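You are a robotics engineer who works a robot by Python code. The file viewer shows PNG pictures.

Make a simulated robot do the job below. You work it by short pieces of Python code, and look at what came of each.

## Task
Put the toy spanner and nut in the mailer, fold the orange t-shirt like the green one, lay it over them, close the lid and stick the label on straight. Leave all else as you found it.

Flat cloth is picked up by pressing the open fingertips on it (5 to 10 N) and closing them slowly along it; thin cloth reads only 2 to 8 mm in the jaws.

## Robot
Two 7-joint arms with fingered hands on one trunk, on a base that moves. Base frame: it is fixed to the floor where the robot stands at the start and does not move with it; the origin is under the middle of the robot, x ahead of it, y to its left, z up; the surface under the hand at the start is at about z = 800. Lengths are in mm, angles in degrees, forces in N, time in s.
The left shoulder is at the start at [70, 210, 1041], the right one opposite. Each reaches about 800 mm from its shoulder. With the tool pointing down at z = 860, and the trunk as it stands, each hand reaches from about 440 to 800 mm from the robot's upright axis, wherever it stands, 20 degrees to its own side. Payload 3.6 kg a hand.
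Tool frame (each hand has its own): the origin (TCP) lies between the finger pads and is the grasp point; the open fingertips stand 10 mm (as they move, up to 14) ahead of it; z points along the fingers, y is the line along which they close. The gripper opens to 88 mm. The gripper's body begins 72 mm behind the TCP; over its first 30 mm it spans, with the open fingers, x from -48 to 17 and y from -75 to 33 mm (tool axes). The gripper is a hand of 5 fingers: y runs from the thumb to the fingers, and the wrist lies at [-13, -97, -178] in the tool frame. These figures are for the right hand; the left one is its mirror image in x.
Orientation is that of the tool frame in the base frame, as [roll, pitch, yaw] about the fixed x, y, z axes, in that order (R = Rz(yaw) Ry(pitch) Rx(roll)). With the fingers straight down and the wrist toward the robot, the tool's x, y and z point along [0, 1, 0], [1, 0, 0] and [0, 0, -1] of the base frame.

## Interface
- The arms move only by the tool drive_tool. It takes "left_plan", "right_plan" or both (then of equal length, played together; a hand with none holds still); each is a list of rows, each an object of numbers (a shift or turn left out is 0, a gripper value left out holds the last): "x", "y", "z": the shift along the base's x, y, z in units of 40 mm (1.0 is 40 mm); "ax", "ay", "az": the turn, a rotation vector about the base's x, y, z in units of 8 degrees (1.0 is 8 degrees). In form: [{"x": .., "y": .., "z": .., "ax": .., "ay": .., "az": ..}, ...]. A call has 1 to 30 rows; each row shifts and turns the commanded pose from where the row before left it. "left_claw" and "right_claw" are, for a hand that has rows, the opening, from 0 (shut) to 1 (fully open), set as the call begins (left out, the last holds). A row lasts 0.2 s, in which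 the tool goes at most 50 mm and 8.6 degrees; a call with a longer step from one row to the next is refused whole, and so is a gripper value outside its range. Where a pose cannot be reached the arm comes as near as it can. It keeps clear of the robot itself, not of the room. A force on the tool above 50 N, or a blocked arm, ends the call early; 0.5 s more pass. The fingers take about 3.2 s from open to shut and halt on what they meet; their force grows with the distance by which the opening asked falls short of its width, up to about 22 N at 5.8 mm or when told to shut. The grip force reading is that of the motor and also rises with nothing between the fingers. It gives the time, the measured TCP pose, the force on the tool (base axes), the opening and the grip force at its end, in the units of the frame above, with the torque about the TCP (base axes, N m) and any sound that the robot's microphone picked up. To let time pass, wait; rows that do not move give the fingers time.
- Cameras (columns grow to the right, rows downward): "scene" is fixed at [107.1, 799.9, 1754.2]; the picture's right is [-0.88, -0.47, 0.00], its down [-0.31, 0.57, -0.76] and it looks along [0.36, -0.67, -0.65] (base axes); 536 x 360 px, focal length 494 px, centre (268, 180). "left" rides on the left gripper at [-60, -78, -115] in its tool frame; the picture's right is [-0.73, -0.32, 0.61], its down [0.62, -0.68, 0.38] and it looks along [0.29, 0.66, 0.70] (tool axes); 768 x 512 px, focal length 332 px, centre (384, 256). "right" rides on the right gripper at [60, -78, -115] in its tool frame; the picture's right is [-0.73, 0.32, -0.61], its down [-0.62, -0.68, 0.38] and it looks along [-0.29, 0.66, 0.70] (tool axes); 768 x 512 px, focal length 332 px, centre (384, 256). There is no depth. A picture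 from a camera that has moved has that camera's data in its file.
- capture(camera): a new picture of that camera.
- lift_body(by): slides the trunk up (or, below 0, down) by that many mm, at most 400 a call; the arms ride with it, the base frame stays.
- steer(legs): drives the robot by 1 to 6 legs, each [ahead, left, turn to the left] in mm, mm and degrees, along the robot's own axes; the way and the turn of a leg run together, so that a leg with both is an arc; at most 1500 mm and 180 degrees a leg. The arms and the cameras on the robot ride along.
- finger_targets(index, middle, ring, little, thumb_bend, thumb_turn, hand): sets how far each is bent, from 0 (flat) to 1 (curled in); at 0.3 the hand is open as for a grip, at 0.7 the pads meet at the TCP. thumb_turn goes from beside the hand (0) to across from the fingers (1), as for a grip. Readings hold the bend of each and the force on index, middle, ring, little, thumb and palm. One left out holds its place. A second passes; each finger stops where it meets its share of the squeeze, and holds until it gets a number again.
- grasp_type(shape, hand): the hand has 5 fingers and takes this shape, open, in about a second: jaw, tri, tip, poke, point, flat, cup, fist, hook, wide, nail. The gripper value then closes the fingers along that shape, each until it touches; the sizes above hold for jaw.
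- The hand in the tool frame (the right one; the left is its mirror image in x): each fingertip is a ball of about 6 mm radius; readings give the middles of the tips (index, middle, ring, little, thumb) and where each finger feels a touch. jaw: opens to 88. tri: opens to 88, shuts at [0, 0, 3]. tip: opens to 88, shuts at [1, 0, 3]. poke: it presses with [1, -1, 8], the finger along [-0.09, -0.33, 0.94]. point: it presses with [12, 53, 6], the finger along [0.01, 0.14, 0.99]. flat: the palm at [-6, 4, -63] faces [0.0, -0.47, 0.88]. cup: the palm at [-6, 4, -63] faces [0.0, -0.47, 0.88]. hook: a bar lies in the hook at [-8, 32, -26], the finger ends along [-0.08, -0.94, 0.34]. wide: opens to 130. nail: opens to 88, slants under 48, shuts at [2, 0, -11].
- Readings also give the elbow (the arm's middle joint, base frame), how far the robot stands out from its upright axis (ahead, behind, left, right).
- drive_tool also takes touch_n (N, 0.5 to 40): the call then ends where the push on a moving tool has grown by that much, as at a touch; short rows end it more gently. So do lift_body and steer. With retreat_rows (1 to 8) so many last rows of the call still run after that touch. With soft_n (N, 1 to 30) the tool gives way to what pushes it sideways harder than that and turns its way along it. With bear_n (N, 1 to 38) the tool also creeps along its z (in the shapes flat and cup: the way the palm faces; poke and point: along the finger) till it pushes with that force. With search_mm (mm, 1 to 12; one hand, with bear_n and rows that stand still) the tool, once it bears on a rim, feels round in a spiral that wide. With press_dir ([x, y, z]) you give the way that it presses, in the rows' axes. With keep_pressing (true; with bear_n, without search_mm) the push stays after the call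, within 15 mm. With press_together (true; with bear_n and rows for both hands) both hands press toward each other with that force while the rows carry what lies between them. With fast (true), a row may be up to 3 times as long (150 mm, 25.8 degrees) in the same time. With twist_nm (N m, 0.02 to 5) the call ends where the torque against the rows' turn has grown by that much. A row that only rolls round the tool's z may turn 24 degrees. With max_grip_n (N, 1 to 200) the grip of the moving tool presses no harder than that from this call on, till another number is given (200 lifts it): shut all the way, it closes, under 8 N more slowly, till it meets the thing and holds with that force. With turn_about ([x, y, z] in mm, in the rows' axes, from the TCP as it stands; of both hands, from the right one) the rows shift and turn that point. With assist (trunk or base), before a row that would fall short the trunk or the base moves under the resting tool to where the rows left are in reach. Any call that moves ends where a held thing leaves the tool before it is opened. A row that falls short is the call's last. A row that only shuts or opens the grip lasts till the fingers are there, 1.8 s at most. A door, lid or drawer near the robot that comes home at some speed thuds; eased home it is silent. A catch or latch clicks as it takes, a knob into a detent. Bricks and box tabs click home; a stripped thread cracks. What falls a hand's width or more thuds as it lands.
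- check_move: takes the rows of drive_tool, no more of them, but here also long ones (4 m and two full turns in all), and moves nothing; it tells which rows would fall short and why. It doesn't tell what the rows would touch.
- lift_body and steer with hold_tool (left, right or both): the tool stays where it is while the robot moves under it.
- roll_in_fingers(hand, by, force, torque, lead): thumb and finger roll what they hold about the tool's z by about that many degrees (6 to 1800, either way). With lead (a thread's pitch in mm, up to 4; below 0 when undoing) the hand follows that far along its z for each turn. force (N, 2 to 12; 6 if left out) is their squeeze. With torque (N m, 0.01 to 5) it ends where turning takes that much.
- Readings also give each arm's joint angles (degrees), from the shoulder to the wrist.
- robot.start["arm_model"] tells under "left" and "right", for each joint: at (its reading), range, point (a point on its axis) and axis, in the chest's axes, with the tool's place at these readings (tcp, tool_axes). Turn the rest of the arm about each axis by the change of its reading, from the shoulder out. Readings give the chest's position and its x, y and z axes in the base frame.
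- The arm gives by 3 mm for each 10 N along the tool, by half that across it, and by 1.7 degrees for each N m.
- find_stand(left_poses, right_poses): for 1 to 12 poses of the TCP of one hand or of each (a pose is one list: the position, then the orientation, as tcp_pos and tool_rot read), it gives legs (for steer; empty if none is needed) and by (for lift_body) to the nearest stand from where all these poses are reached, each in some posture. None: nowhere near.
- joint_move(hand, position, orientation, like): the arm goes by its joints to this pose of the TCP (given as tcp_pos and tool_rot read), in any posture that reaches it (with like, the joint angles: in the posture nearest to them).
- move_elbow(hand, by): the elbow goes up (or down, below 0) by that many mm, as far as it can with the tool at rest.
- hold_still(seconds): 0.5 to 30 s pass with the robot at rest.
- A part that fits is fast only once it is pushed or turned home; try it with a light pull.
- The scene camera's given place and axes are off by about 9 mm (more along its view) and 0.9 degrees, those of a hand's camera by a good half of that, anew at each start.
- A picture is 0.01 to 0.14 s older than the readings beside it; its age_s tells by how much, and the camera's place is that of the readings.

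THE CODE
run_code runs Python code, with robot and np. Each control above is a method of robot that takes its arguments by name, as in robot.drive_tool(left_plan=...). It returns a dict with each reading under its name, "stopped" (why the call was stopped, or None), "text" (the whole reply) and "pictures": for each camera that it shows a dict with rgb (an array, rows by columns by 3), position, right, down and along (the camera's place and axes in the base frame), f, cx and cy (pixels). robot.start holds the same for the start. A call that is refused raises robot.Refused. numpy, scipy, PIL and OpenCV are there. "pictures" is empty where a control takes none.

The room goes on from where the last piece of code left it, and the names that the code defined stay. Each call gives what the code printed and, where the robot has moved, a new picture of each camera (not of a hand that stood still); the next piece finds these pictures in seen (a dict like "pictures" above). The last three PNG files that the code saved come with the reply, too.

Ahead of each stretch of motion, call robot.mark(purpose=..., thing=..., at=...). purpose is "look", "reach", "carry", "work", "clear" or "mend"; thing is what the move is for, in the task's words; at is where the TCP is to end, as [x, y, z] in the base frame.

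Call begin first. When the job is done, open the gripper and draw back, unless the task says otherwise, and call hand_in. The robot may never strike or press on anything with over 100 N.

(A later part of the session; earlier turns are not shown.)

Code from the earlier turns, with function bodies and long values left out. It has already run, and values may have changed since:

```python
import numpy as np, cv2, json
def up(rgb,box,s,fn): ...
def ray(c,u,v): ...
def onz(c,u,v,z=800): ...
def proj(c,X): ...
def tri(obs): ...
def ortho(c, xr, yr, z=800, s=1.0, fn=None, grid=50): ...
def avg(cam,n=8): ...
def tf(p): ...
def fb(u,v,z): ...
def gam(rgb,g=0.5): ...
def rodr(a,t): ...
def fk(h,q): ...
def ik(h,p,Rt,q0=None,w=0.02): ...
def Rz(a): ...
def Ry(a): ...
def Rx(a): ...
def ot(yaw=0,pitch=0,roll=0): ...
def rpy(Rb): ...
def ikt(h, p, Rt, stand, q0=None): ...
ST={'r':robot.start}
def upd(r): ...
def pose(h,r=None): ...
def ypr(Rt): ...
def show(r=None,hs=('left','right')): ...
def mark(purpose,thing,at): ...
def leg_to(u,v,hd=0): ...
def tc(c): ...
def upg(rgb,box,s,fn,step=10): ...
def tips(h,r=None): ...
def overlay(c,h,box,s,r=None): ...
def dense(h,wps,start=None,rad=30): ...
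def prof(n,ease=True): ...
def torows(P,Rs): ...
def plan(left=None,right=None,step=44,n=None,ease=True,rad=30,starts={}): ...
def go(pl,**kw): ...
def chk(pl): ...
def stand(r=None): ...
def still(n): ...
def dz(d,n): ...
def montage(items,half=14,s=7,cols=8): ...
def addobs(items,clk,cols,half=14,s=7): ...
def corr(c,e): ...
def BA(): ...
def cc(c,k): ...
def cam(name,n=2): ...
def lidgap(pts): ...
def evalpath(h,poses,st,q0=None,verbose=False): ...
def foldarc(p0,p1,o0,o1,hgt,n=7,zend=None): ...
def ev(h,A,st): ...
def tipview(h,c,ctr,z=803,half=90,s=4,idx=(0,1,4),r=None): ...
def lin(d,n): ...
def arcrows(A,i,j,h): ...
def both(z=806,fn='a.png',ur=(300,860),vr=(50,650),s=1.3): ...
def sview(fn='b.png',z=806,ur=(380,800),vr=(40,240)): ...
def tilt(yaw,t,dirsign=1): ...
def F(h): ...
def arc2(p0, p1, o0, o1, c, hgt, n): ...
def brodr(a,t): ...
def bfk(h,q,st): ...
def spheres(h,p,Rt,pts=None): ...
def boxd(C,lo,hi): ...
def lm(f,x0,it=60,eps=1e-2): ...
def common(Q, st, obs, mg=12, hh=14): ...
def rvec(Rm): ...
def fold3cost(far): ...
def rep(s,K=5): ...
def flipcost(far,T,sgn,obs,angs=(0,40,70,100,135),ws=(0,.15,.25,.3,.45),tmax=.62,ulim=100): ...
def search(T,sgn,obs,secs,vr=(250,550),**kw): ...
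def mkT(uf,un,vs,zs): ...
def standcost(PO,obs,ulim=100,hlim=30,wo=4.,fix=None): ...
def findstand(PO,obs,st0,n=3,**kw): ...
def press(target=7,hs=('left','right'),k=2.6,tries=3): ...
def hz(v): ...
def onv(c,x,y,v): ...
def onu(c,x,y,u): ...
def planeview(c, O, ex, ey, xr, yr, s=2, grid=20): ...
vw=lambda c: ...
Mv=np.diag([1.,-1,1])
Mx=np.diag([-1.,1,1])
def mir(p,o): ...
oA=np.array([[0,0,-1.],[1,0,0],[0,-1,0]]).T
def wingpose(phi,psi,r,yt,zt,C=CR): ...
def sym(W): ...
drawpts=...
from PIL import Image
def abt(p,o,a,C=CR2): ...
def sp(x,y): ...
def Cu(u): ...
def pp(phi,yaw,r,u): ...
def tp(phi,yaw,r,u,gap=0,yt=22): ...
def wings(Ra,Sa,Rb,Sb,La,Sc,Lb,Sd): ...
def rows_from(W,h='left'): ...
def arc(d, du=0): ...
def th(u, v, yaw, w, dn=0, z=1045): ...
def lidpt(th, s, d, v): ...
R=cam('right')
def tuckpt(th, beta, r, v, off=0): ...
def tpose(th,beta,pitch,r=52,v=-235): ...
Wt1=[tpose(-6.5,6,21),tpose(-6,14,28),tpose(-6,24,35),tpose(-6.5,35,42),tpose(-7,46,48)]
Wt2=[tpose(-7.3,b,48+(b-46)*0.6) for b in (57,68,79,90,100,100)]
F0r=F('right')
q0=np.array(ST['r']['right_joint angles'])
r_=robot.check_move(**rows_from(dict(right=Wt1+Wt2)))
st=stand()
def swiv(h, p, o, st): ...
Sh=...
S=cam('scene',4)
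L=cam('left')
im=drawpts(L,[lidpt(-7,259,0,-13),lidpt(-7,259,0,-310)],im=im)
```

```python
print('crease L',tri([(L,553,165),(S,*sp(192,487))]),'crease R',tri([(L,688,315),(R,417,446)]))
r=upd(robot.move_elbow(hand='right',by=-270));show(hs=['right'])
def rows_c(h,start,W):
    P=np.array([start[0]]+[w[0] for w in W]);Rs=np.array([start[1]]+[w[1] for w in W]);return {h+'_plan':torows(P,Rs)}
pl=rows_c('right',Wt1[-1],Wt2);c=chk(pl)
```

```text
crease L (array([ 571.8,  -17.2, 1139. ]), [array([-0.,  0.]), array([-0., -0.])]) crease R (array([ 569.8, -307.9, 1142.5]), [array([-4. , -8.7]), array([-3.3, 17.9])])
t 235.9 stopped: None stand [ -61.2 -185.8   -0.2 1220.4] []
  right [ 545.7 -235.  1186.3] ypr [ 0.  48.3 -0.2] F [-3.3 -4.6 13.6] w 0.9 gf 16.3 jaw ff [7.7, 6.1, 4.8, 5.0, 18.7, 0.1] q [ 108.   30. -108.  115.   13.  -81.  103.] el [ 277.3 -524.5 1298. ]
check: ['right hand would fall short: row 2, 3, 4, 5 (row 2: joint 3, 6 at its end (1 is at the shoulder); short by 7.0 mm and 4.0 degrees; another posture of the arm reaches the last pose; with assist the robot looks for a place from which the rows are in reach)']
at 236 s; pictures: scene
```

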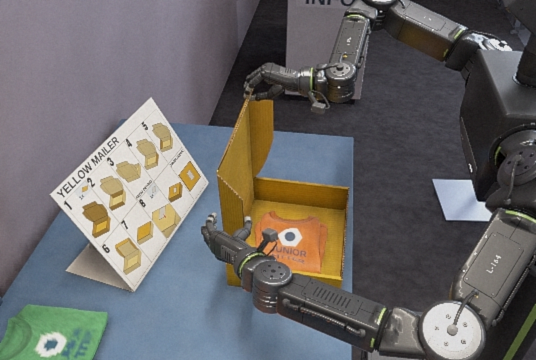

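```python
for st in ([-140,-161,0,1220],[-120,-161,0,1220],[-140,-161,0,1260]):
    st=np.array(st,float);print(st)
    print(' swivel',swiv('right',*Wt1[-1],stand())[0]) if st[0]==-120 else None
    # closing grip
    def dgrip(th,s=200,yaw=-10,w=40,q=6,d=42,lag=0):
        o=Ry(-(th-lag))@Rz(yaw)@oA;t=lidpt(th,s,d,-13-q)
        return t+(w/2+6)*o[:,1]-2*o[:,2],o
    A=[dgrip(t,lag=t*.3) for t in (-3,10,25,40,55,65)]
    print(' left',evalpath('left',A,st,q0=np.array(ST['r']['left_joint angles'])))
    print(' right',evalpath('right',[mir(*a) for a in A],st,q0=np.array([52,54,-63,88,153,-20,-3.])))
    print(' stop',evalpath('left',[(np.array([545,-100,890.]),ot(0,5,-20))],st,q0=np.array([60,40,-70,80,110,-50,30.]),verbose=True))
    print(' front',evalpath('right',[(np.array([300,-170,950.]),ot(0,40,0)),(np.array([320,-170,880.]),ot(0,20,0))],st,q0=np.array([30,50,-50,110,120,-40,0.]),verbose=True))
print(dgrip(65,lag=20)[0],ypr(dgrip(65,lag=20)[1]))
```

```text
[-140. -161.    0. 1220.]
 left (np.float64(0.0), array([ 86.,  45., 116.,  35.,  23.,   8., 113.]), 36)
 right (np.float64(0.0), array([ 86.,  45., 114.,  35.,  23.,   8., 113.]), 36)
    [ 545. -100.  890.] [ 63.  21. -75.  62.  47. -39.  56.] 0.0 el [ 196.  134. 1094.] gap 37
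 stop (np.float64(0.0), array([107.,  44.,  72.,  60., 117.,  42., 116.]), 37)
    [ 300. -170.  950.] [ -7.   3. -44. 125. -54. -58.  44.] 0.0 el [ -88. -366.  913.] gap 282
    [ 320. -170.  880.] [ -3.  -5. -35. 115. -35. -66.  31.] 0.0 el [ -64. -330.  915.] gap 262
 front (np.float64(0.0), array([ 59.,  18., 103.,  19., 110.,  15., 128.]), 262)
[-120. -161.    0. 1220.]
 swivel [(1427, 62), (1390, 67), (1341, 71), (1285, 75), (1224, 76), (1163, 77), (1106, 76), (1058, 75), (1020, 71), (997, 67), (989, 62)]
 left (np.float64(0.0), array([ 81.,  47., 117.,  48.,  24.,   9., 114.]), 36)
 right (np.float64(0.0), array([ 81.,  47., 115.,  48.,  23.,   9., 114.]), 36)
    [ 545. -100.  890.] [ 60.  24. -73.  70.  42. -43.  60.] 0.0 el [ 205.  150. 1085.] gap 37
 stop (np.float64(0.0), array([110.,  47.,  74.,  68., 122.,  38., 112.]), 37)
    [ 300. -170.  950.] [-10.   3. -45. 127. -57. -58.  45.] 0.0 el [ -87. -367.  914.] gap 282
    [ 320. -170.  880.] [ -7.  -5. -35. 118. -37. -66.  31.] 0.0 el [ -65. -329.  915.] gap 262
 front (np.float64(0.0), array([ 56.,  18., 102.,  17., 107.,  15., 127.]), 262)
[-140. -161.    0. 1260.]
 left (np.float64(0.0), array([ 88.,  41., 117.,  22.,  18.,   3., 104.]), 36)
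 right (np.float64(0.0), array([ 88.,  41., 115.,  21.,  18.,   3., 104.]), 36)
    [ 545. -100.  890.] [ 60.  18. -75.  56.  46. -34.  53.] 0.0 el [ 192.  119. 1118.] gap 37
 stop (np.float64(0.0), array([110.,  41.,  72.,  54., 118.,  47., 119.]), 37)
    [ 300. -170.  950.] [ -6.   7. -46. 119. -58. -56.  55.] 0.0 el [ -86. -387.  953.] gap 282
    [ 320. -170.  880.] [ -2.  -0. -37. 110. -36. -62.  40.] 0.0 el [ -62. -353.  953.] gap 262
 front (np.float64(0.0), array([ 60.,  23., 101.,  25., 106.,  19., 117.]), 262)
[370.8 -21.5 944.8] [-14.   44.1 -80.1]
at 236 s; pictures: none, as the robot has not moved
```

```python
mark('work','the tuck flap of the lid',Wt2[-1][0])
r=upd(robot.steer(legs=[leg_to(-140,-161,0)],hold_tool='both'));show()
r=upd(robot.move_elbow(hand='right',by=-260));show(hs=['right'])
print(r['text'][:300])
pl=rows_c('right',Wt1[-1],Wt2);c=chk(pl)
S=cam('scene',4);L=cam('left');R=cam('right')
upg(S['rgb'],(170,50,380,320),4,'a_scene.png');
```

```text
t 236.4 stopped: None stand [ -61.3 -185.7   -0.2 1220.4] []
  left [ 544.2   16.1 1045.5] ypr [  3.3  -0.  -80.2] F [-3.4 -1.5 -7.7] w 53.9 gf 0.1 jaw ff [0.0, 0.1, 0.1, 0.1, 0.1, 0.0] q [ 42.  54. -47.  84. 143. -30.   3.] el [ 154.5  260.9 1088. ]
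  right [ 545.7 -235.  1186.2] ypr [ 0.  48.4 -0.2] F [-3.4 -4.3 13.4] w 0.9 gf 15.7 jaw ff [7.6, 6.0, 4.8, 5.0, 18.6, 0.0] q [ 108.   30. -107.  115.   13.  -81.  103.] el [ 277.3 -524.5 1297. ]
t 237.2 stopped: None stand [ -59.5 -185.7   -0.2 1221.2] []
  right [ 545.9 -235.1 1187.8] ypr [ 0.7 48.3 -0.5] F [-2.5 -3.4  2.6] w 0.9 gf 16.0 jaw ff [7.4, 4.9, 3.7, 4.6, 20.0, 0.0] q [ 107.   30. -106.  115.   13.  -80.  102.] el [ 276.3 -527.3 1294. ]
time: 237.2
left_tcp_pos: [506.6, 201.6, 1045.2]
left_tool_rot: [-179.4, 80.2, 113.9]
left_contact_force: [-3.1, -2.9, -8.8]
left_ft_torque: [-0.63, -0.91, 0.54]
left_grip_width: 53.9
left_finger_force: 0.2
left_shape: jaw
left_bend: [0.45, 0.45, 0.45, 0.45, 0.46, 1.0]
left_finger forces: [0.0, 0.0,
check: ['right hand would fall short: row 2, 3, 4, 5 (row 2: joint 3, 6 at its end (1 is at the shoulder); short by 7.0 mm and 4.0 degrees; another posture of the arm reaches the last pose; with assist the robot looks for a place from which the rows are in reach)']
at 237 s; pictures: scene, a_scene.png
```

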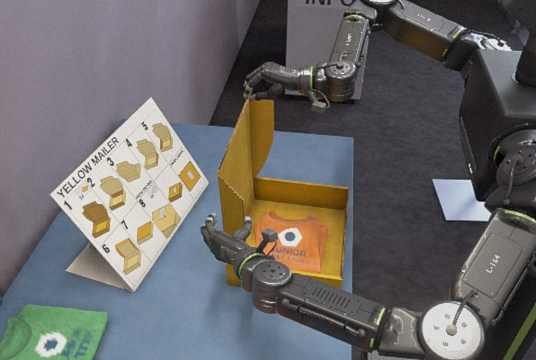

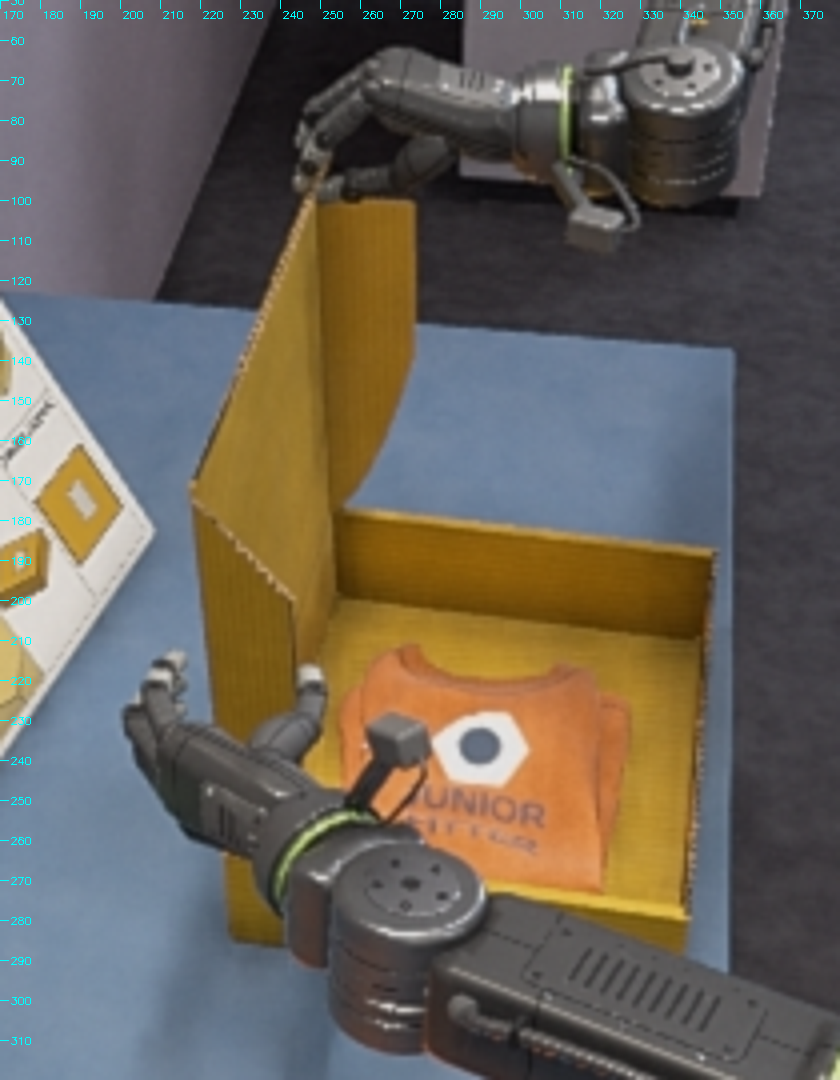

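```python
print([l for l in r['text'].split('\n') if not l.startswith(('left_','right_'))])
r=upd(robot.move_elbow(hand='right',by=45));show(hs=['right'])
r=upd(robot.steer(legs=[leg_to(-140,-161,0)],hold_tool='both'));show()
print([l for l in r['text'].split('\n') if not l.startswith(('left_','right_'))])
```

```text
['time: 237.2', 'right hand out of reach, approached as far as the arm can: row 1', 'trunk travel left (down, up): [-756.0, 184.0]', 'robot x, y, heading: [2.7, -200.1, 19.5]', 'stands out: [660.0, 270.0, 520.0, 410.0]', 'chest position: [7.6, -194.8, 1221.2]', 'chest axes: [[0.9407, 0.3392, -0.0022], [-0.3392, 0.9407, -0.0006], [0.0019, 0.0014, 1.0]]']
t 238.2 stopped: None stand [ -59.7 -185.5   -0.2 1221. ] []
  right [ 545.7 -235.  1187.9] ypr [ 0.8 48.3 -0.5] F [-3.2 -3.1  4.7] w 0.9 gf 15.5 jaw ff [7.1, 5.1, 3.7, 5.2, 20.0, 0.1] q [ 116.   27. -117.  115.   17.  -78.  111.] el [ 267.5 -513.5 1336. ]
t 240.6 stopped: None stand [-138.8 -161.2    0.1 1221.4] []
  left [ 545.6   17.5 1044.8] ypr [  3.5  -0.1 -80.2] F [-3.8 -1.3 -8.4] w 56.4 gf 0.1 jaw ff [0.0, 0.0, 0.0, 0.0, 0.0, 0.0] q [ 54.  38. -50.  59. 137. -38.   2.] el [ 144.9  219.7 1087. ]
  right [ 546.3 -233.3 1188.2] ypr [ 1.  48.2 -0.3] F [-3.  -2.2  4.2] w 0.9 gf 15.7 jaw ff [9.1, 5.2, 3.8, 3.8, 20.4, 0.0] q [ 114.   26. -119.   98.   15.  -63.  109.] el [ 195.8 -485.2 1323. ]
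['time: 240.6', 'trunk travel left (down, up): [-757.0, 183.0]', 'robot x, y, heading: [-78.8, -202.1, 20.0]', 'stands out: [750.0, 270.0, 460.0, 400.0]', 'chest position: [-75.3, -199.0, 1221.4]', 'chest axes: [[0.9391, 0.3436, -0.0027], [-0.3436, 0.9391, -0.0007], [0.0023, 0.0016, 1.0]]']
at 241 s; pictures: scene
```

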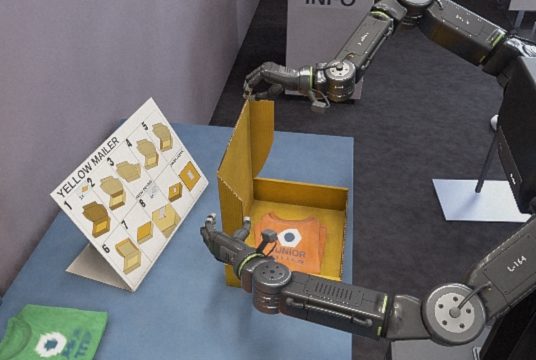

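```python
S=cam('scene',4);L=cam('left');R=cam('right')
upg(S['rgb'],(170,50,380,320),4,'a_scene.png');Image.fromarray(L['rgb']).save('a_L.png');Image.fromarray(R['rgb']).save('a_R.png')
Wt2=[tpose(-6,b,48+(b-35)*0.5) for b in (46,57,68,79,90,100,100)]
pl=rows_from(dict(right=Wt2));c=chk(pl)
```

```text
check: ['every row is in reach']
at 241 s; pictures: scene, a_scene.png, a_L.png, a_R.png
```

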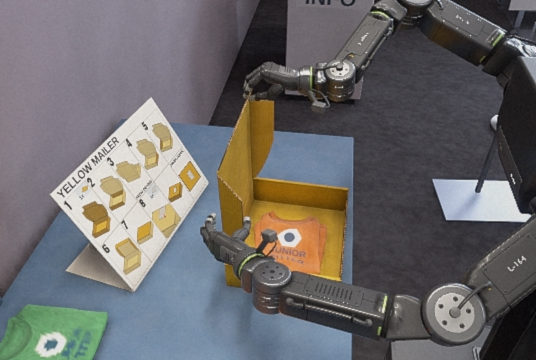

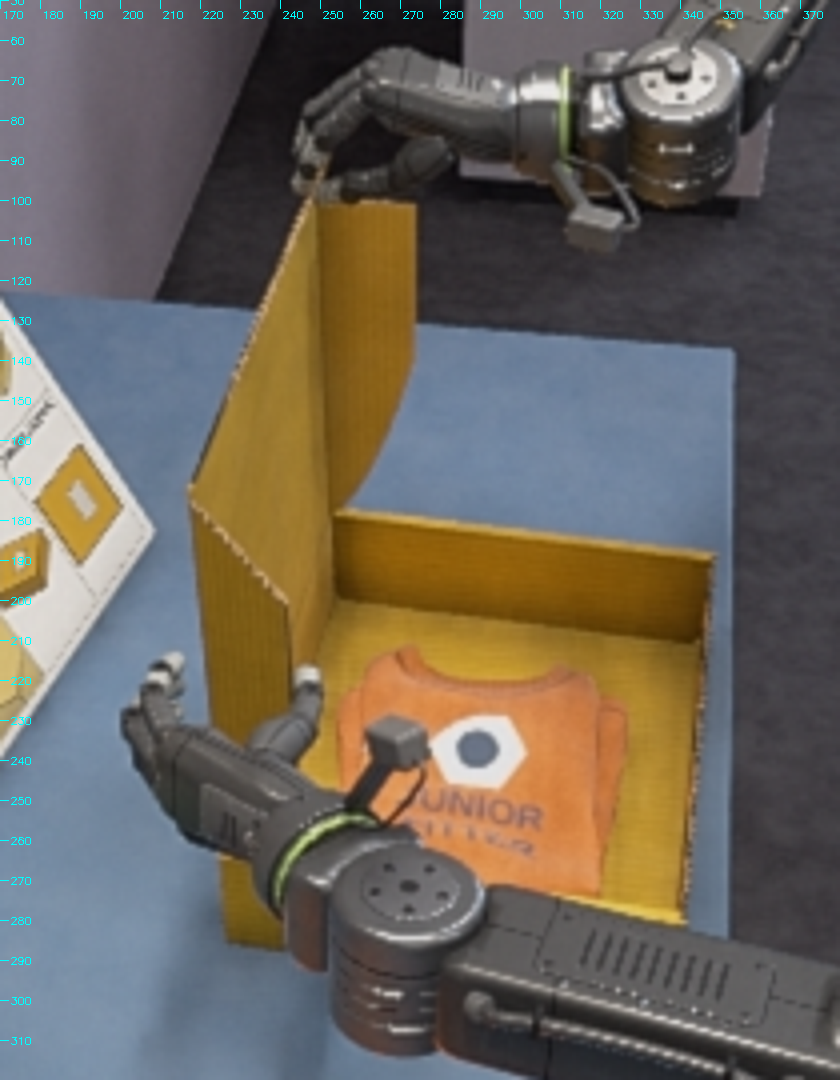

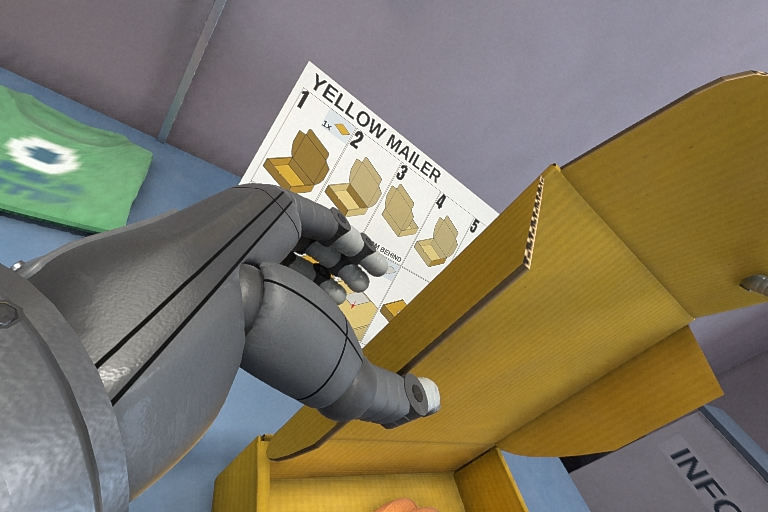

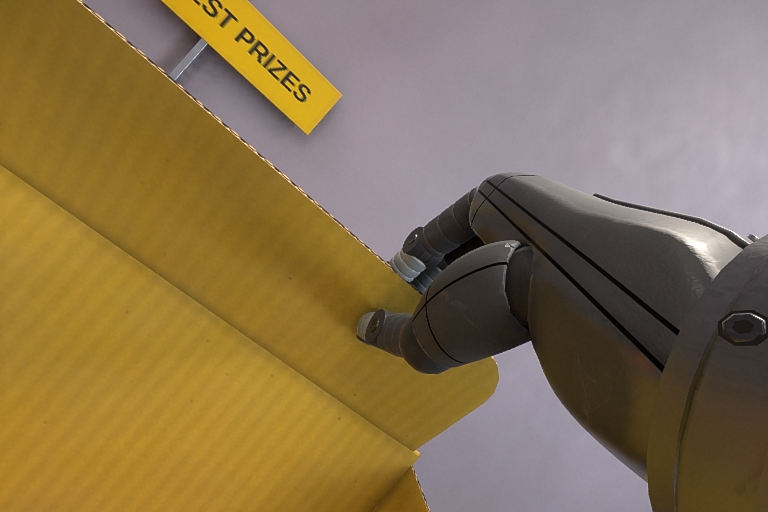

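```python
Wt2=[]
for i,b in enumerate((42,53,64,76,88,100,100)):
    p,o=tpose(-5-min(i,3)*.5,b,48+(b-33)*0.48,v=-233.5);Wt2.append((p,Rz(1+min(i,5)*.3)@o))
pl=rows_from(dict(right=Wt2));c=chk(pl)
if 'every row' in c['text']: r=go(pl)
print(tips('right'),F('right')-F0r)
S=cam('scene',4);L=cam('left');R=cam('right')
upg(S['rgb'],(170,50,380,320),4,'a_scene.png');Image.fromarray(L['rgb']).save('a_L.png')
```

```text
check: ['every row is in reach']
t 242.4 stopped: None stand [-139.2 -160.9    0.1 1221.5] []
  right [ 524.6 -232.5 1138.7] ypr [ 3.2 80.4 -0.6] F [-2.6 -1.9  6.7] w 0.6 gf 15.8 jaw ff [6.7, 8.5, 5.4, 0.0, 13.3, 0.0] q [  85.   29. -110.   96.  -42.  -81.  121.] el [ 207.9 -496.  1186. ]
  >> ["right joints allow a turn about the tool's z of: [90.0, -120.0]"]
[[ 527.2 -227.1 1141.3]
 [ 528.4 -239.9 1141. ]
 [ 527.6 -256.2 1141.6]
 [ 515.9 -268.1 1145.5]
 [ 525.3 -230.9 1130.2]] [-0.1 -0.8  7.8]
at 242 s; pictures: scene, right, a_scene.png, a_L.png
```

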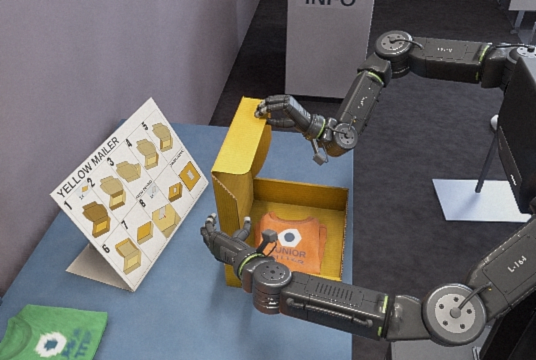

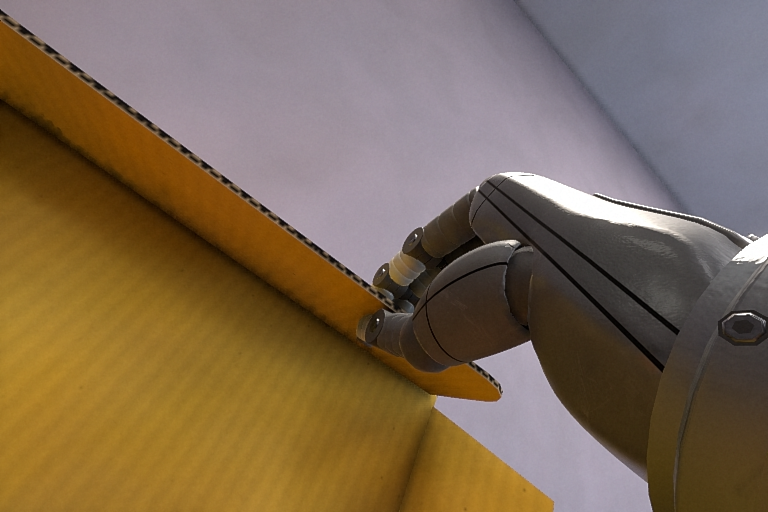

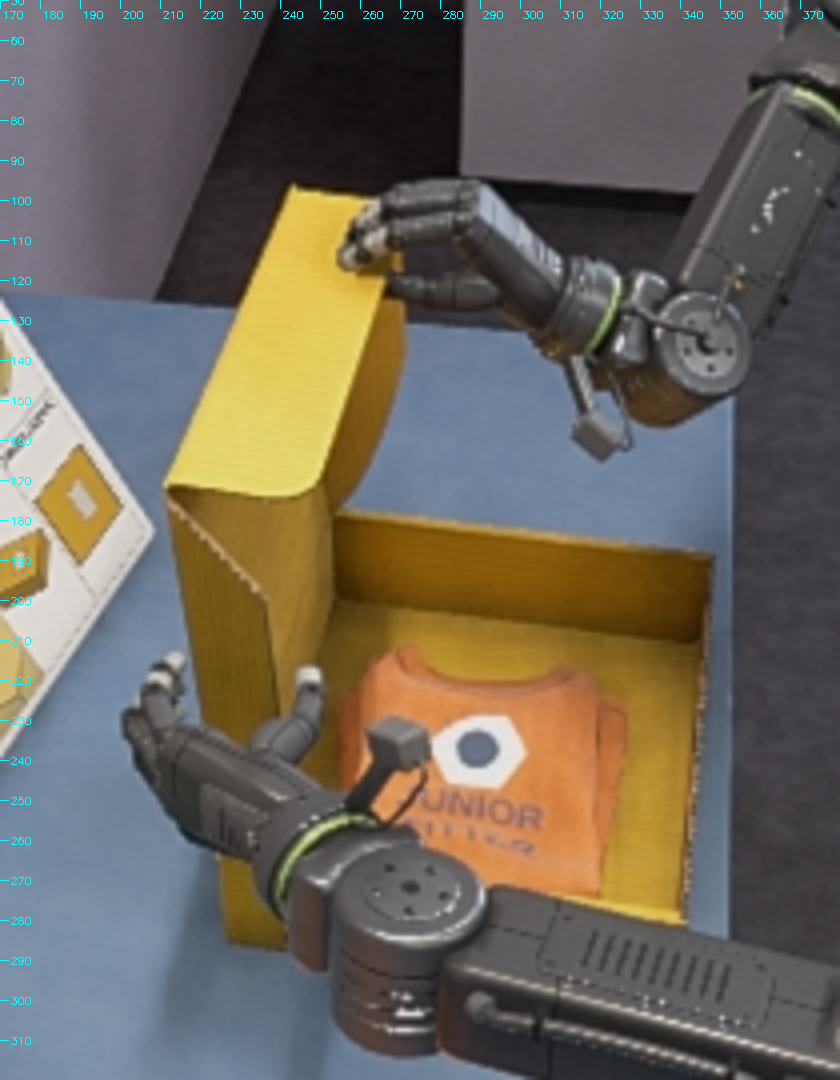

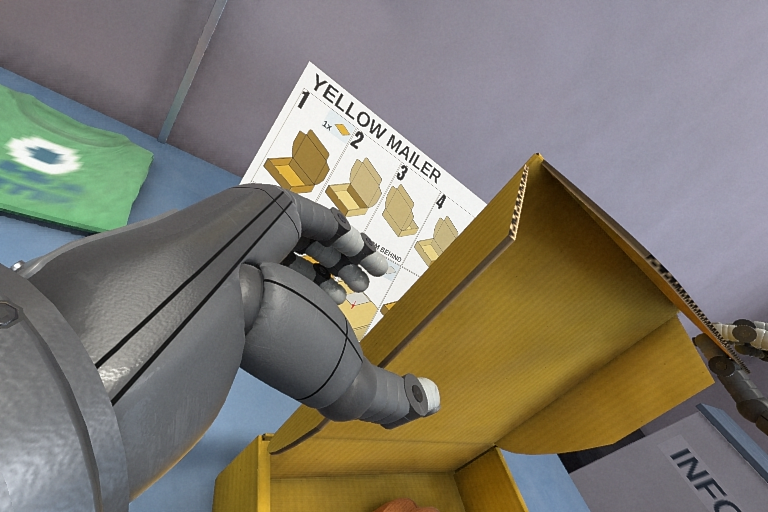

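```python
print('back-left bottom',onz(S,*sp(227,942),800.5))
print('front-left top',onz(S,*sp(685,917),879),'front-right top',onz(S,*sp(716,552),879),'back right top',onz(S,*sp(335,509),879))
print('crease L',tri([(L,539,154),(S,*sp(166,485))]),'crease R',tri([(R,434,397),(S,*sp(293,186))]))
print('wing L corner',tri([(L,514,239),(S,*sp(266,598))]),'wing R corner',tri([(L,714,382),(R,555,502)]))
print('hinge R',tri([(L,497,446),(S,*sp(333,512))]))
upg(L['rgb'],(200,380,560,512),4,'a_L.png',step=20);
```

```text
back-left bottom [569.1  -2.3 800.5]
front-left top [304.8   4.7 879. ] front-right top [ 291.8 -307.8  879. ] back right top [ 553.1 -316.6  879. ]
crease L (array([ 584.7,  -16.6, 1139.2]), [array([ 0.1, -0. ]), array([-0., -0.])]) crease R (array([ 573.2, -309.1, 1137.4]), [array([-0.1,  0. ]), array([ 0., -0.])])
wing L corner (array([ 527.4,   26.7, 1110.7]), [array([-1. , -0.4]), array([ 0.1, -0.1])]) wing R corner (array([ 514.7, -350.2, 1110.9]), [array([-0.2,  0. ]), array([ 0.2, -0.4])])
hinge R (array([ 550.6, -301.8,  889.1]), [array([-0.7, -1. ]), array([ 0.4, -0.1])])
at 242 s; pictures: a_L.png
```

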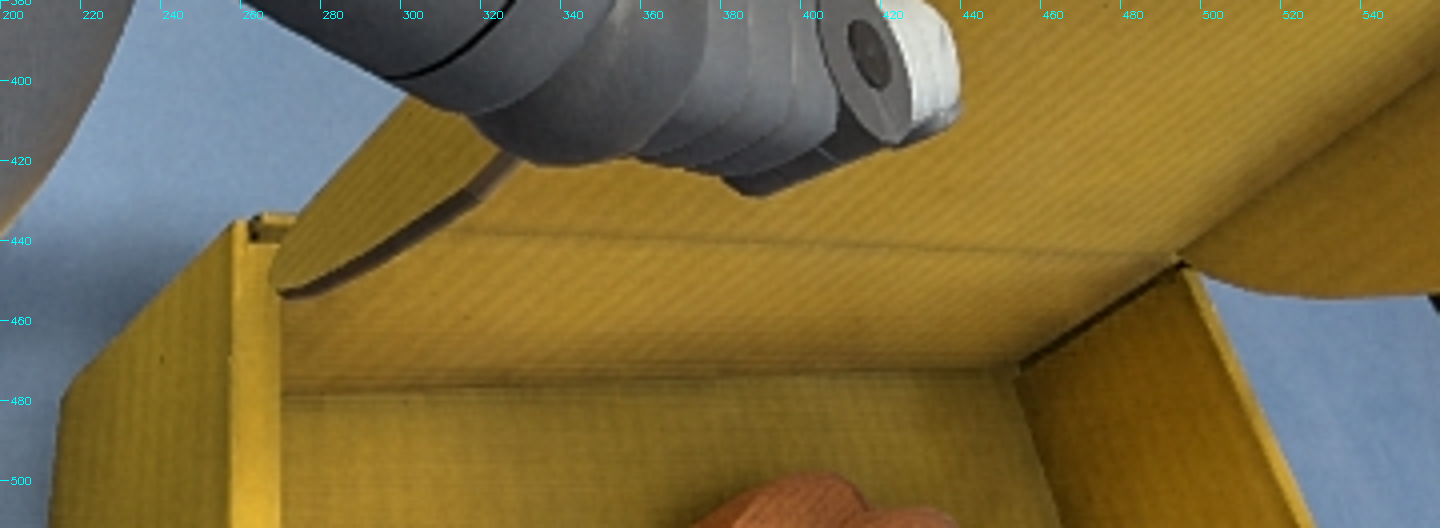

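```python
BO=np.array([560.5,-163,880.]);BY=-2.1
def B2T(p,o=None):
    Q=Rz(BY);P=BO+Q@np.array(p,float)
    return P if o is None else (P,Q@o)
def lidB(th,s,d,y):
    t=np.radians(th);return np.array([-s*np.sin(t)-d*np.cos(t),y,s*np.cos(t)-d*np.sin(t)])
def dpose(h,th,phi,r=44,s=205,yaw=-12,w=52,gap=0):
    f=np.radians(phi);g=7.3+gap
    d=r*np.sin(f)-g*np.cos(f);y=148.5+r*np.cos(f)+g*np.sin(f)
    o=Ry(-th)@Rz(yaw)@oA;p=lidB(th,s,d,y)+(w/2+6)*o[:,1]-2*o[:,2]
    if h=='right':p=p*[1,-1,1];o=Mv@o@Mx
    return B2T(p,o)
print(B2T(lidB(-4,259,0,148.5)),B2T(lidB(-4,259,0,-148.5)))
def tposeB(th,beta,pitch,r=52,y=-70,off=0):
    g=np.radians(th+beta);o=ot(0,pitch,0)
    return B2T(lidB(th,259,0,y)+r*np.array([-np.sin(g),0,np.cos(g)])+off*np.array([np.cos(g),0,np.sin(g)])-3*o[:,2],o)
print(tposeB(-4,97,80)[0],pose('right')[0])
Wa=[tposeB(-4,b,pt,off=of) for b,pt,of in ((88,73,-2),(78,66,-4),(68,59,-6),(58,52,-7),(50,45,-6))]
c=chk(rows_from(dict(right=Wa)))
Wb=[(Wa[-1][0]+[-4,-70,4],ot(-2,34,8)),(np.array([548,-372,1170.]),ot(0,18,36)),(np.array([556,-392,1110.]),ot(8,4,72)),dpose('right',-2,53,gap=12)]
pl=plan(right=Wa+Wb,rad=22);print(len(pl['right_plan']));c=chk(pl)
Wl=[(pose('left')[0]+[-3,34,8],pose('left')[1]),dpose('left',-2,53,gap=12)]
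print(Wl[-1][0],ypr(Wl[-1][1]),Wb[-1][0],ypr(Wb[-1][1]))
A=[(-2,53),(-2,75),(-2,95),(0,108),(15,108),(30,108),(45,108),(58,108),(68,108)]
for h,W_ in (('left',Wl),('right',Wa+Wb)):
    pl=plan(**{h:W_+[dpose(h,*a) for a in A]},n=30,rad=10);c=chk(pl)
    print(evalpath(h,[dpose(h,*a) for a in A],stand(),q0=np.array([54,38,-50,59,137,-38,2.]),verbose=(h=='left')))
```

```text
[ 584.   -15.3 1138.4] [ 573.1 -312.1 1138.4]
[ 521.1 -231.6 1136.2] [ 524.6 -232.5 1138.7]
check: ['every row is in reach']
21
check: ['right hand would fall short: row 19, 20, 21 (row 19: the arm is stretched; short by 17.0 mm and 7.0 degrees; the last pose is in reach with the trunk moved by -150.0 mm; with assist the robot looks for a place from which the rows are in reach)']
[ 582.6   22.  1084.6] [-14.1  -2.  -90.4] [ 569.  -349.1 1084.6] [ 9.9 -2.  90.4]
check: ['left hand would fall short: row 6, 7, 8, 29, 30 (row 6: the arm is stretched; short by 7.0 mm and 2.0 degrees; the last pose is in reach with the trunk moved by -50.0 mm; with assist the robot looks for a place from which the rows are in reach)']
    [ 575.   13. 1085.] [ 72.  18. -41.  11. 136. -73.  -7.] 23.5 el [ 218.  127. 1150.] gap 22
    [ 565.   -1. 1085.] [ 71.  17. -36.  11. 131. -74.  -7.] 14.3 el [ 218.  122. 1149.] gap 27
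    [ 560.  -16. 1085.] [ 71.  15. -33.  11. 128. -74.  -7.] 9.0 el [ 220.  115. 1148.] gap 28
    [ 553.  -25. 1085.] [ 70.  14. -30.  12. 126. -75. -10.] 3.5 el [ 220.  112. 1145.] gap 31
    [ 501.  -24. 1075.] [ 49.  24. -24.  49. 129. -67. -13.] 0.0 el [ 163.  162. 1057.] gap 81
    [ 452.  -22. 1051.] [ 38.  25. -18.  61. 132. -67. -28.] 0.0 el [ 123.  171. 1017.] gap 130
    [ 412.  -20. 1016.] [ 31.  26. -18.  63. 140. -72. -49.] 0.0 el [ 96. 175. 996.] gap 170
    [385. -19. 978.] [ 29.  27. -24.  58. 149. -79. -70.] 0.0 el [ 88. 179. 993.] gap 197
    [371. -19. 945.] [ 32.  32. -41.  55. 164. -81. -90.] 7.1 el [  92.  196. 1006.] gap 213
(np.float64(23.5), array([ 95.,  37., 106.,   9.,   0.,   0.,  82.]), 22)
check: ['right hand would fall short: row 18, 19 (row 18: the arm is stretched; short by 16.0 mm and 6.0 degrees; another posture of the arm reaches the last pose; with assist the robot looks for a place from which the rows are in reach)']
(np.float64(5.4), array([ 88.,  42., 111.,   9.,  14.,   2.,  87.]), 23)
at 242 s; pictures: scene
```

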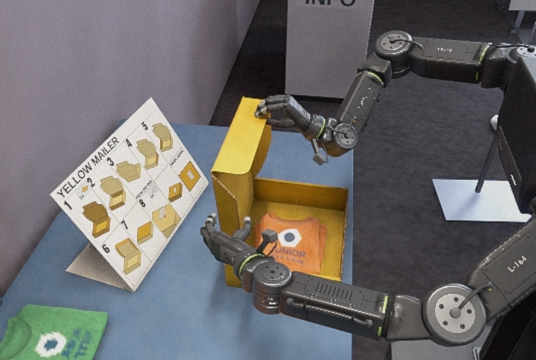

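```python
def dpose(h,th,phi,r=44,s=205,yaw=-4,w=52,gap=0,lag=0):
    f=np.radians(phi);g=7.8+gap
    d=r*np.sin(f)-g*np.cos(f);y=148.5+r*np.cos(f)+g*np.sin(f)
    o=Ry(-(th-lag))@Rz(yaw)@oA;p=lidB(th,s,d,y)+(w/2+6)*o[:,1]-2*o[:,2]
    if h=='right':p=p*[1,-1,1];o=Mv@o@Mx
    return B2T(p,o)
def seq(h,yawE,lagE,s=205):
    return [dpose(h,-2,53,gap=10,yaw=8,s=s),dpose(h,-1,80,yaw=3,s=s),dpose(h,2,108,yaw=-2,w=44,s=s)]+[dpose(h,t,108,yaw=-2+(yawE+2)*t/68,w=44,lag=lagE*t/68,s=s) for t in (15,30,45,58,68)]
for z in (1220,1160,1100):
  for yawE,lagE in ((-8,0),(-8,8),(-3,0),(-15,8)):
    st=np.array([-139,-161,0,z],float)
    print(z,yawE,lagE,[evalpath(h,seq(h,yawE,lagE),st,q0=np.array([54,38,-50,59,137,-38,2.]))[:2] for h in ('left','right')])
  print('  stop',evalpath('left',[B2T([2,95,4],ot(0,3,-50))],st,q0=np.array([60,40,-70,80,110,-50,30.]),verbose=True))
  print('  front',evalpath('right',[B2T([-270,90,150],ot(0,15,0)),B2T([-250,90,75],ot(0,35,0)),B2T([-255,90,0],ot(0,35,0))],st,q0=np.array([30,50,-50,110,120,-40,0.]),verbose=True))
```

```text
1220 -8 0 [(np.float64(10.6), array([ 92.,  44., 110.,  42.,   0.,   0.,  82.])), (np.float64(0.1), array([ 85.,  42., 122.,  56.,  12.,   0.,  85.]))]
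1220 -8 8 [(np.float64(1.8), array([ 90.,  44., 110.,  42.,   0.,   0.,  88.])), (np.float64(0.0), array([ 84.,  42., 122.,  56.,  17.,   3.,  95.]))]
1220 -3 0 [(np.float64(14.2), array([ 90.,  43., 115.,  42.,   0.,   0.,  82.])), (np.float64(0.3), array([ 83.,  40., 117.,  55.,   0.,   0.,  79.]))]
1220 -15 8 [(np.float64(0.2), array([ 94.,  44., 105.,  42.,   3.,   0.,  90.])), (np.float64(0.0), array([ 87.,  44., 122.,  56.,  18.,   5.,  96.]))]
    [566. -68. 884.] [ 56.  15. -48.  32. 106. -37. -12.] 0.0 el [ 190.  106. 1067.] gap 16
  stop (np.float64(0.0), array([114.,  38.,  99.,  30.,  58.,  44., 160.]), 16)
    [ 294.  -63. 1030.] [ 126.  -13. -123.  113.   64.  -72.  136.] 0.0 el [ 176. -280. 1380.] gap 288
    [314. -64. 955.] [ 114.  -23. -138.  109.   44.  -81.  153.] 23.3 el [ 188. -233. 1314.] gap 259
    [309. -64. 880.] [  99.  -23. -144.  100.   35.  -81.  153.] 33.7 el [ 204. -236. 1243.] gap 259
  front (np.float64(33.7), array([ 44.,   0.,   3.,  31., 100.,   0.,  19.]), 259)
1160 -8 0 [(np.float64(0.0), array([ 90.,  45., 119.,  49.,  13.,   1.,  95.])), (np.float64(0.0), array([ 84.,  43., 116.,  59.,  19.,   7.,  97.]))]
1160 -8 8 [(np.float64(0.0), array([ 89.,  46., 119.,  49.,  17.,   5., 105.])), (np.float64(0.0), array([ 83.,  43., 116.,  58.,  23.,  10., 107.]))]
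1160 -3 0 [(np.float64(0.0), array([ 88.,  43., 119.,  49.,  12.,   0.,  95.])), (np.float64(0.0), array([ 82.,  40., 116.,  58.,  17.,   6.,  96.]))]
1160 -15 8 [(np.float64(0.0), array([ 92.,  47., 119.,  49.,  17.,   5., 105.])), (np.float64(0.0), array([ 86.,  46., 116.,  60.,  24.,  10., 108.]))]
    [566. -68. 884.] [ 59.  23. -57.  48. 102. -35.   7.] 0.0 el [ 188.  148. 1026.] gap 16
  stop (np.float64(0.0), array([111.,  46.,  90.,  46.,  62.,  46., 165.]), 16)
    [ 294.  -63. 1030.] [ 135.   -9. -119.  114.   73.  -69.  129.] 0.0 el [ 149. -297. 1363.] gap 288
    [314. -64. 955.] [ 125.  -23. -132.  113.   51.  -81.  152.] 11.2 el [ 163. -232. 1303.] gap 264
    [309. -64. 880.] [ 112.  -23. -139.  108.   42.  -81.  153.] 27.5 el [ 192. -234. 1242.] gap 263
  front (np.float64(27.5), array([35.,  0.,  8., 30., 91.,  0., 19.]), 263)
1100 -8 0 [(np.float64(0.0), array([ 90.,  46., 114.,  52.,  18.,   7., 107.])), (np.float64(0.0), array([ 84.,  43., 111.,  52.,  24.,  11., 109.]))]
1100 -8 8 [(np.float64(0.0), array([ 89.,  47., 114.,  52.,  23.,  10., 116.])), (np.float64(0.0), array([ 83.,  44., 111.,  51.,  29.,  14., 119.]))]
1100 -3 0 [(np.float64(0.0), array([ 88.,  43., 114.,  52.,  18.,   6., 106.])), (np.float64(0.0), array([ 83.,  41., 111.,  51.,  24.,  11., 108.]))]
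1100 -15 8 [(np.float64(0.0), array([ 93.,  50., 114.,  52.,  22.,   9., 117.])), (np.float64(0.0), array([ 87.,  48., 111.,  53.,  29.,  14., 120.]))]
    [566. -68. 884.] [ 65.  28. -62.  57.  99. -37.  20.] 0.0 el [191. 171. 994.] gap 16
  stop (np.float64(0.0), array([105.,  51.,  85.,  55.,  65.,  44., 152.]), 16)
    [ 294.  -63. 1030.] [ 142.   -5. -115.  112.   81.  -68.  120.] 0.0 el [ 122. -316. 1333.] gap 288
    [314. -64. 955.] [ 136.  -22. -128.  116.   58.  -79.  150.] 0.0 el [ 131. -233. 1288.] gap 268
    [309. -64. 880.] [ 123.  -23. -133.  113.   49.  -81.  153.] 16.4 el [ 169. -232. 1233.] gap 268
  front (np.float64(16.4), array([28.,  0., 14., 28., 83.,  0., 19.]), 268)
at 242 s; pictures: none, as the robot has not moved
```

```python
gR=dpose('right',-2,53,gap=11,yaw=8);gL=dpose('left',-2,53,gap=11,yaw=8)
Wb=[(Wa[-1][0]+[-4,-70,4],ot(-2,34,8)),(np.array([540,-372,1172.]),ot(-3,18,36)),(np.array([552,-388,1115.]),ot(-8,4,72)),gR]
c=chk(plan(right=Wa+Wb,rad=22))
mark('clear','the tuck flap of the lid',Wa[-1][0])
if 'every row' in c['text']:
    r=go(rows_from(dict(right=Wa+[Wa[-1]])),right_claw=0.59)
print(tips('right'))
S=cam('scene',4);L=cam('left');R=cam('right')
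upg(S['rgb'],(170,50,380,320),4,'a_scene.png');Image.fromarray(L['rgb']).save('a_L.png')
```

```text
check: ['every row is in reach']
Traceback (most recent call last):
  File "code114", line 6, in <module>
    r=go(rows_from(dict(right=Wa+[Wa[-1]])),right_claw=0.59)
  File "code10", line 47, in go
    r=upd(robot.drive_tool(**{k:v[a:b] for k,v in pl.items()},**kw))
          ~~~~~~~~~~~~~~~~^^^^^^^^^^^^^^^^^^^^^^^^^^^^^^^^^^^^^^^^^
Refused: row 1 steps farther than a row can; nothing moved
at 242 s; pictures: scene
```

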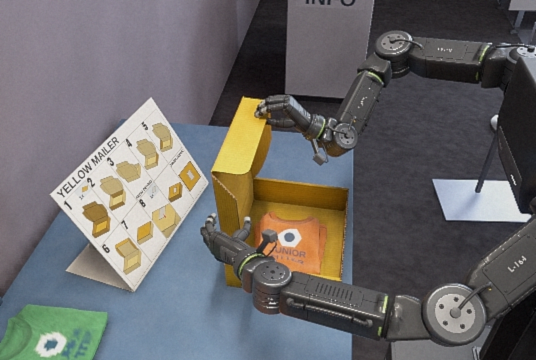

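```python
Wa2=[(p,Rz(y)@o) for (p,o),y in zip(Wa,(5,4.5,3,1.5,0))]
r=go(plan(right=Wa2,n=8,ease=False,rad=4),right_claw=0.59)
print(tips('right'))
S=cam('scene',4);L=cam('left');R=cam('right')
upg(S['rgb'],(170,50,380,320),4,'a_scene.png');Image.fromarray(L['rgb']).save('a_L.png')
```

```text
t 244.6 stopped: None stand [-137.8 -161.4    0.1 1222.6] []
  right [ 533.7 -233.1 1168.6] ypr [-2.3 44.9 -0.1] F [-2.1 -2.2 -0.7] w 51.5 gf 0.0 jaw ff [0.0, 0.1, 0.0, 0.0, 0.1, 0.0] q [ 92.  30. -91. 100.   9. -72.  88.] el [ 207.7 -502.3 1230. ]
  >> ["right joints allow a turn about the tool's z of: [10.0, -70.0]"]
[[ 558.3 -229.3 1189.6]
 [ 557.8 -243.1 1189.5]
 [ 556.  -257.3 1192.4]
 [ 549.3 -269.3 1199.9]
 [ 512.3 -231.9 1144. ]]
at 245 s; pictures: scene, right, a_scene.png, a_L.png
```

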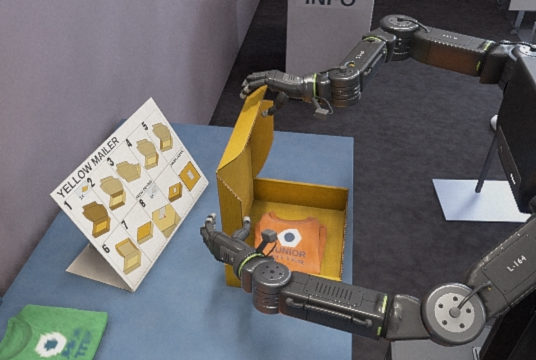

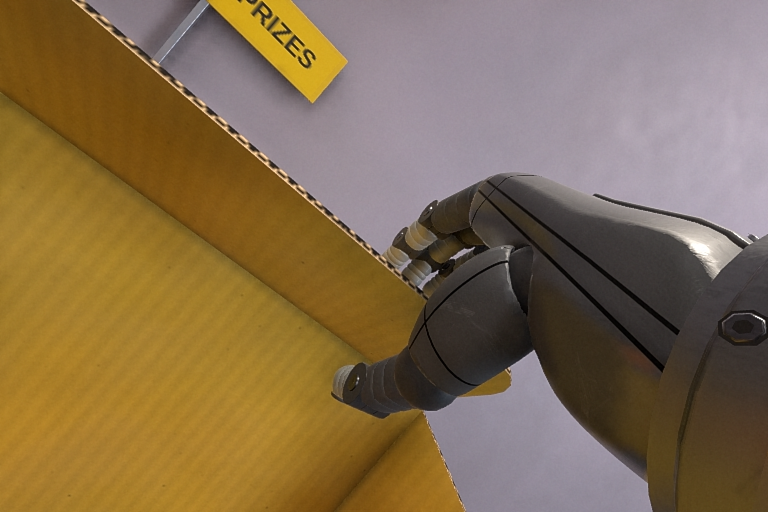

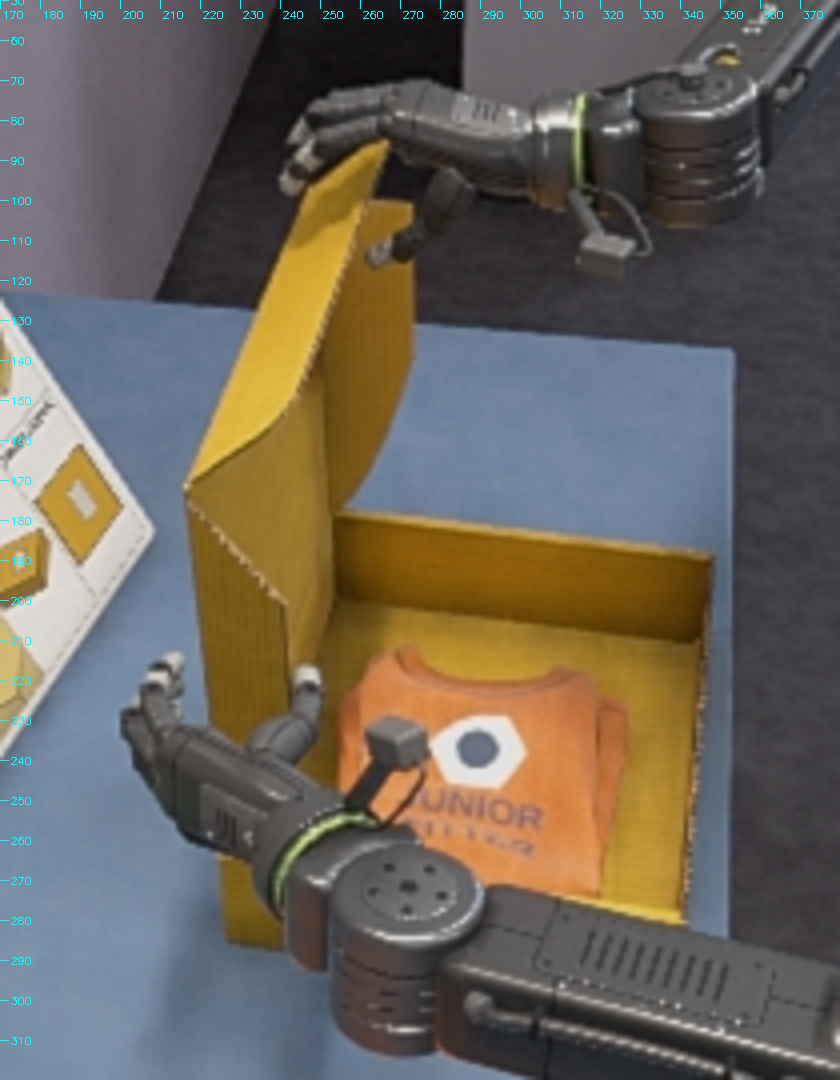

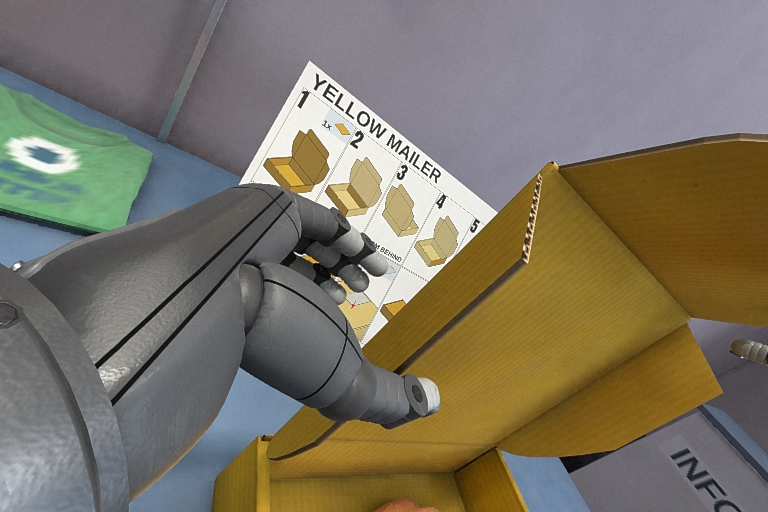

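```python
pR=pose('right')[0];pL,oL=pose('left')
gR=dpose('right',0,53,gap=12,yaw=8);gL=dpose('left',0,53,gap=12,yaw=8)
Wb=[(pR+[-3,-95,3],ot(-2,35,10)),(np.array([538,-385,1160.]),ot(-4,18,40)),(np.array([548,-392,1110.]),ot(-8,4,74)),gR]
Wl=[(pL+[-4,42,4],oL),(gL[0]+[-12,18,-8],gL[1]),gL]
pl=plan(left=Wl,right=Wb,rad=20);print(len(pl['right_plan']));c=chk(pl)
for h in ('left','right'):
    P,Rs=ST['ps'][h]
    for k,(p,o) in enumerate(zip(P,Rs)):
        w=52;print(h,k,'thumb',p-(w/2+6)*o[:,1]+2*o[:,2],'fing',p+(w/2+6)*o[:,1]+3*o[:,2])
```

```text
16
check: ['every row is in reach']
left 0 thumb [ 514.    13.5 1044.3] fing [ 577.9   16.5 1044. ]
left 1 thumb [ 513.7   16.5 1044.6] fing [ 577.6   19.6 1044.3]
left 2 thumb [ 513.1   23.  1045.2] fing [ 577.    26.1 1044.9]
left 3 thumb [ 512.3   31.6 1046. ] fing [ 576.2   34.7 1045.8]
left 4 thumb [ 511.6   40.  1047. ] fing [ 575.5   43.  1046.7]
left 5 thumb [ 511.7   46.4 1048.6] fing [ 575.6   49.5 1048.3]
left 6 thumb [ 512.7   50.7 1050.9] fing [ 576.6   53.8 1050.6]
left 7 thumb [ 514.6   52.6 1054. ] fing [ 578.5   56.2 1053.8]
left 8 thumb [ 517.4   52.5 1057.9] fing [ 581.3   56.4 1057.7]
left 9 thumb [ 520.8   51.1 1062.2] fing [ 584.6   55.4 1062.1]
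left 10 thumb [ 524.1   49.8 1066.5] fing [ 587.9   54.5 1066.4]
left 11 thumb [ 527.5   48.  1070.7] fing [ 591.3   53.1 1070.6]
left 12 thumb [ 531.2   45.  1074.6] fing [ 595.    50.4 1074.6]
left 13 thumb [ 535.2   40.9 1078.2] fing [ 598.9   46.5 1078.2]
left 14 thumb [ 539.4   35.7 1081.6] fing [ 603.1   41.2 1081.6]
left 15 thumb [ 542.7   30.9 1083.9] fing [ 606.5   36.5 1083.9]
left 16 thumb [ 544.3   28.5 1085. ] fing [ 608.    34.1 1085. ]
right 0 thumb [ 512.4 -232.2 1144.6] fing [ 558.4 -234.1 1189.1]
right 1 thumb [ 511.3 -246.8 1145.6] fing [ 558.5 -248.7 1188.9]
right 2 thumb [ 509.  -278.1 1147.9] fing [ 558.6 -280.1 1188.4]
right 3 thumb [ 506.2 -318.4 1150.9] fing [ 558.7 -320.1 1187.5]
right 4 thumb [ 506.  -336.3 1150.9] fing [ 560.6 -339.1 1184.1]
right 5 thumb [ 506.4 -347.9 1150.2] fing [ 563.  -351.5 1179.8]
right 6 thumb [ 507.  -359.6 1149.6] fing [ 565.3 -363.7 1175.5]
right 7 thumb [ 507.6 -371.7 1149. ] fing [ 567.5 -375.7 1171.2]
right 8 thumb [ 508.5 -381.2 1146.7] fing [ 569.6 -385.1 1165.3]
right 9 thumb [ 510.1 -382.1 1138.6] fing [ 571.9 -387.6 1154.5]
right 10 thumb [ 511.7 -382.7 1130.3] fing [ 574.1 -389.4 1143.2]
right 11 thumb [ 513.5 -383.6 1122. ] fing [ 576.3 -391.  1131.9]
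right 12 thumb [ 515.2 -384.6 1113.8] fing [ 578.4 -392.5 1120.6]
right 13 thumb [ 518.  -382.3 1105.3] fing [ 581.3 -390.4 1109.2]
right 14 thumb [ 523.7 -368.5 1095.6] fing [ 587.  -377.8 1097.7]
right 15 thumb [ 528.2 -357.8 1088.4] fing [ 591.4 -367.8 1089.1]
right 16 thumb [ 530.3 -352.8 1085. ] fing [ 593.5 -363.1 1085. ]
at 245 s; pictures: scene
```

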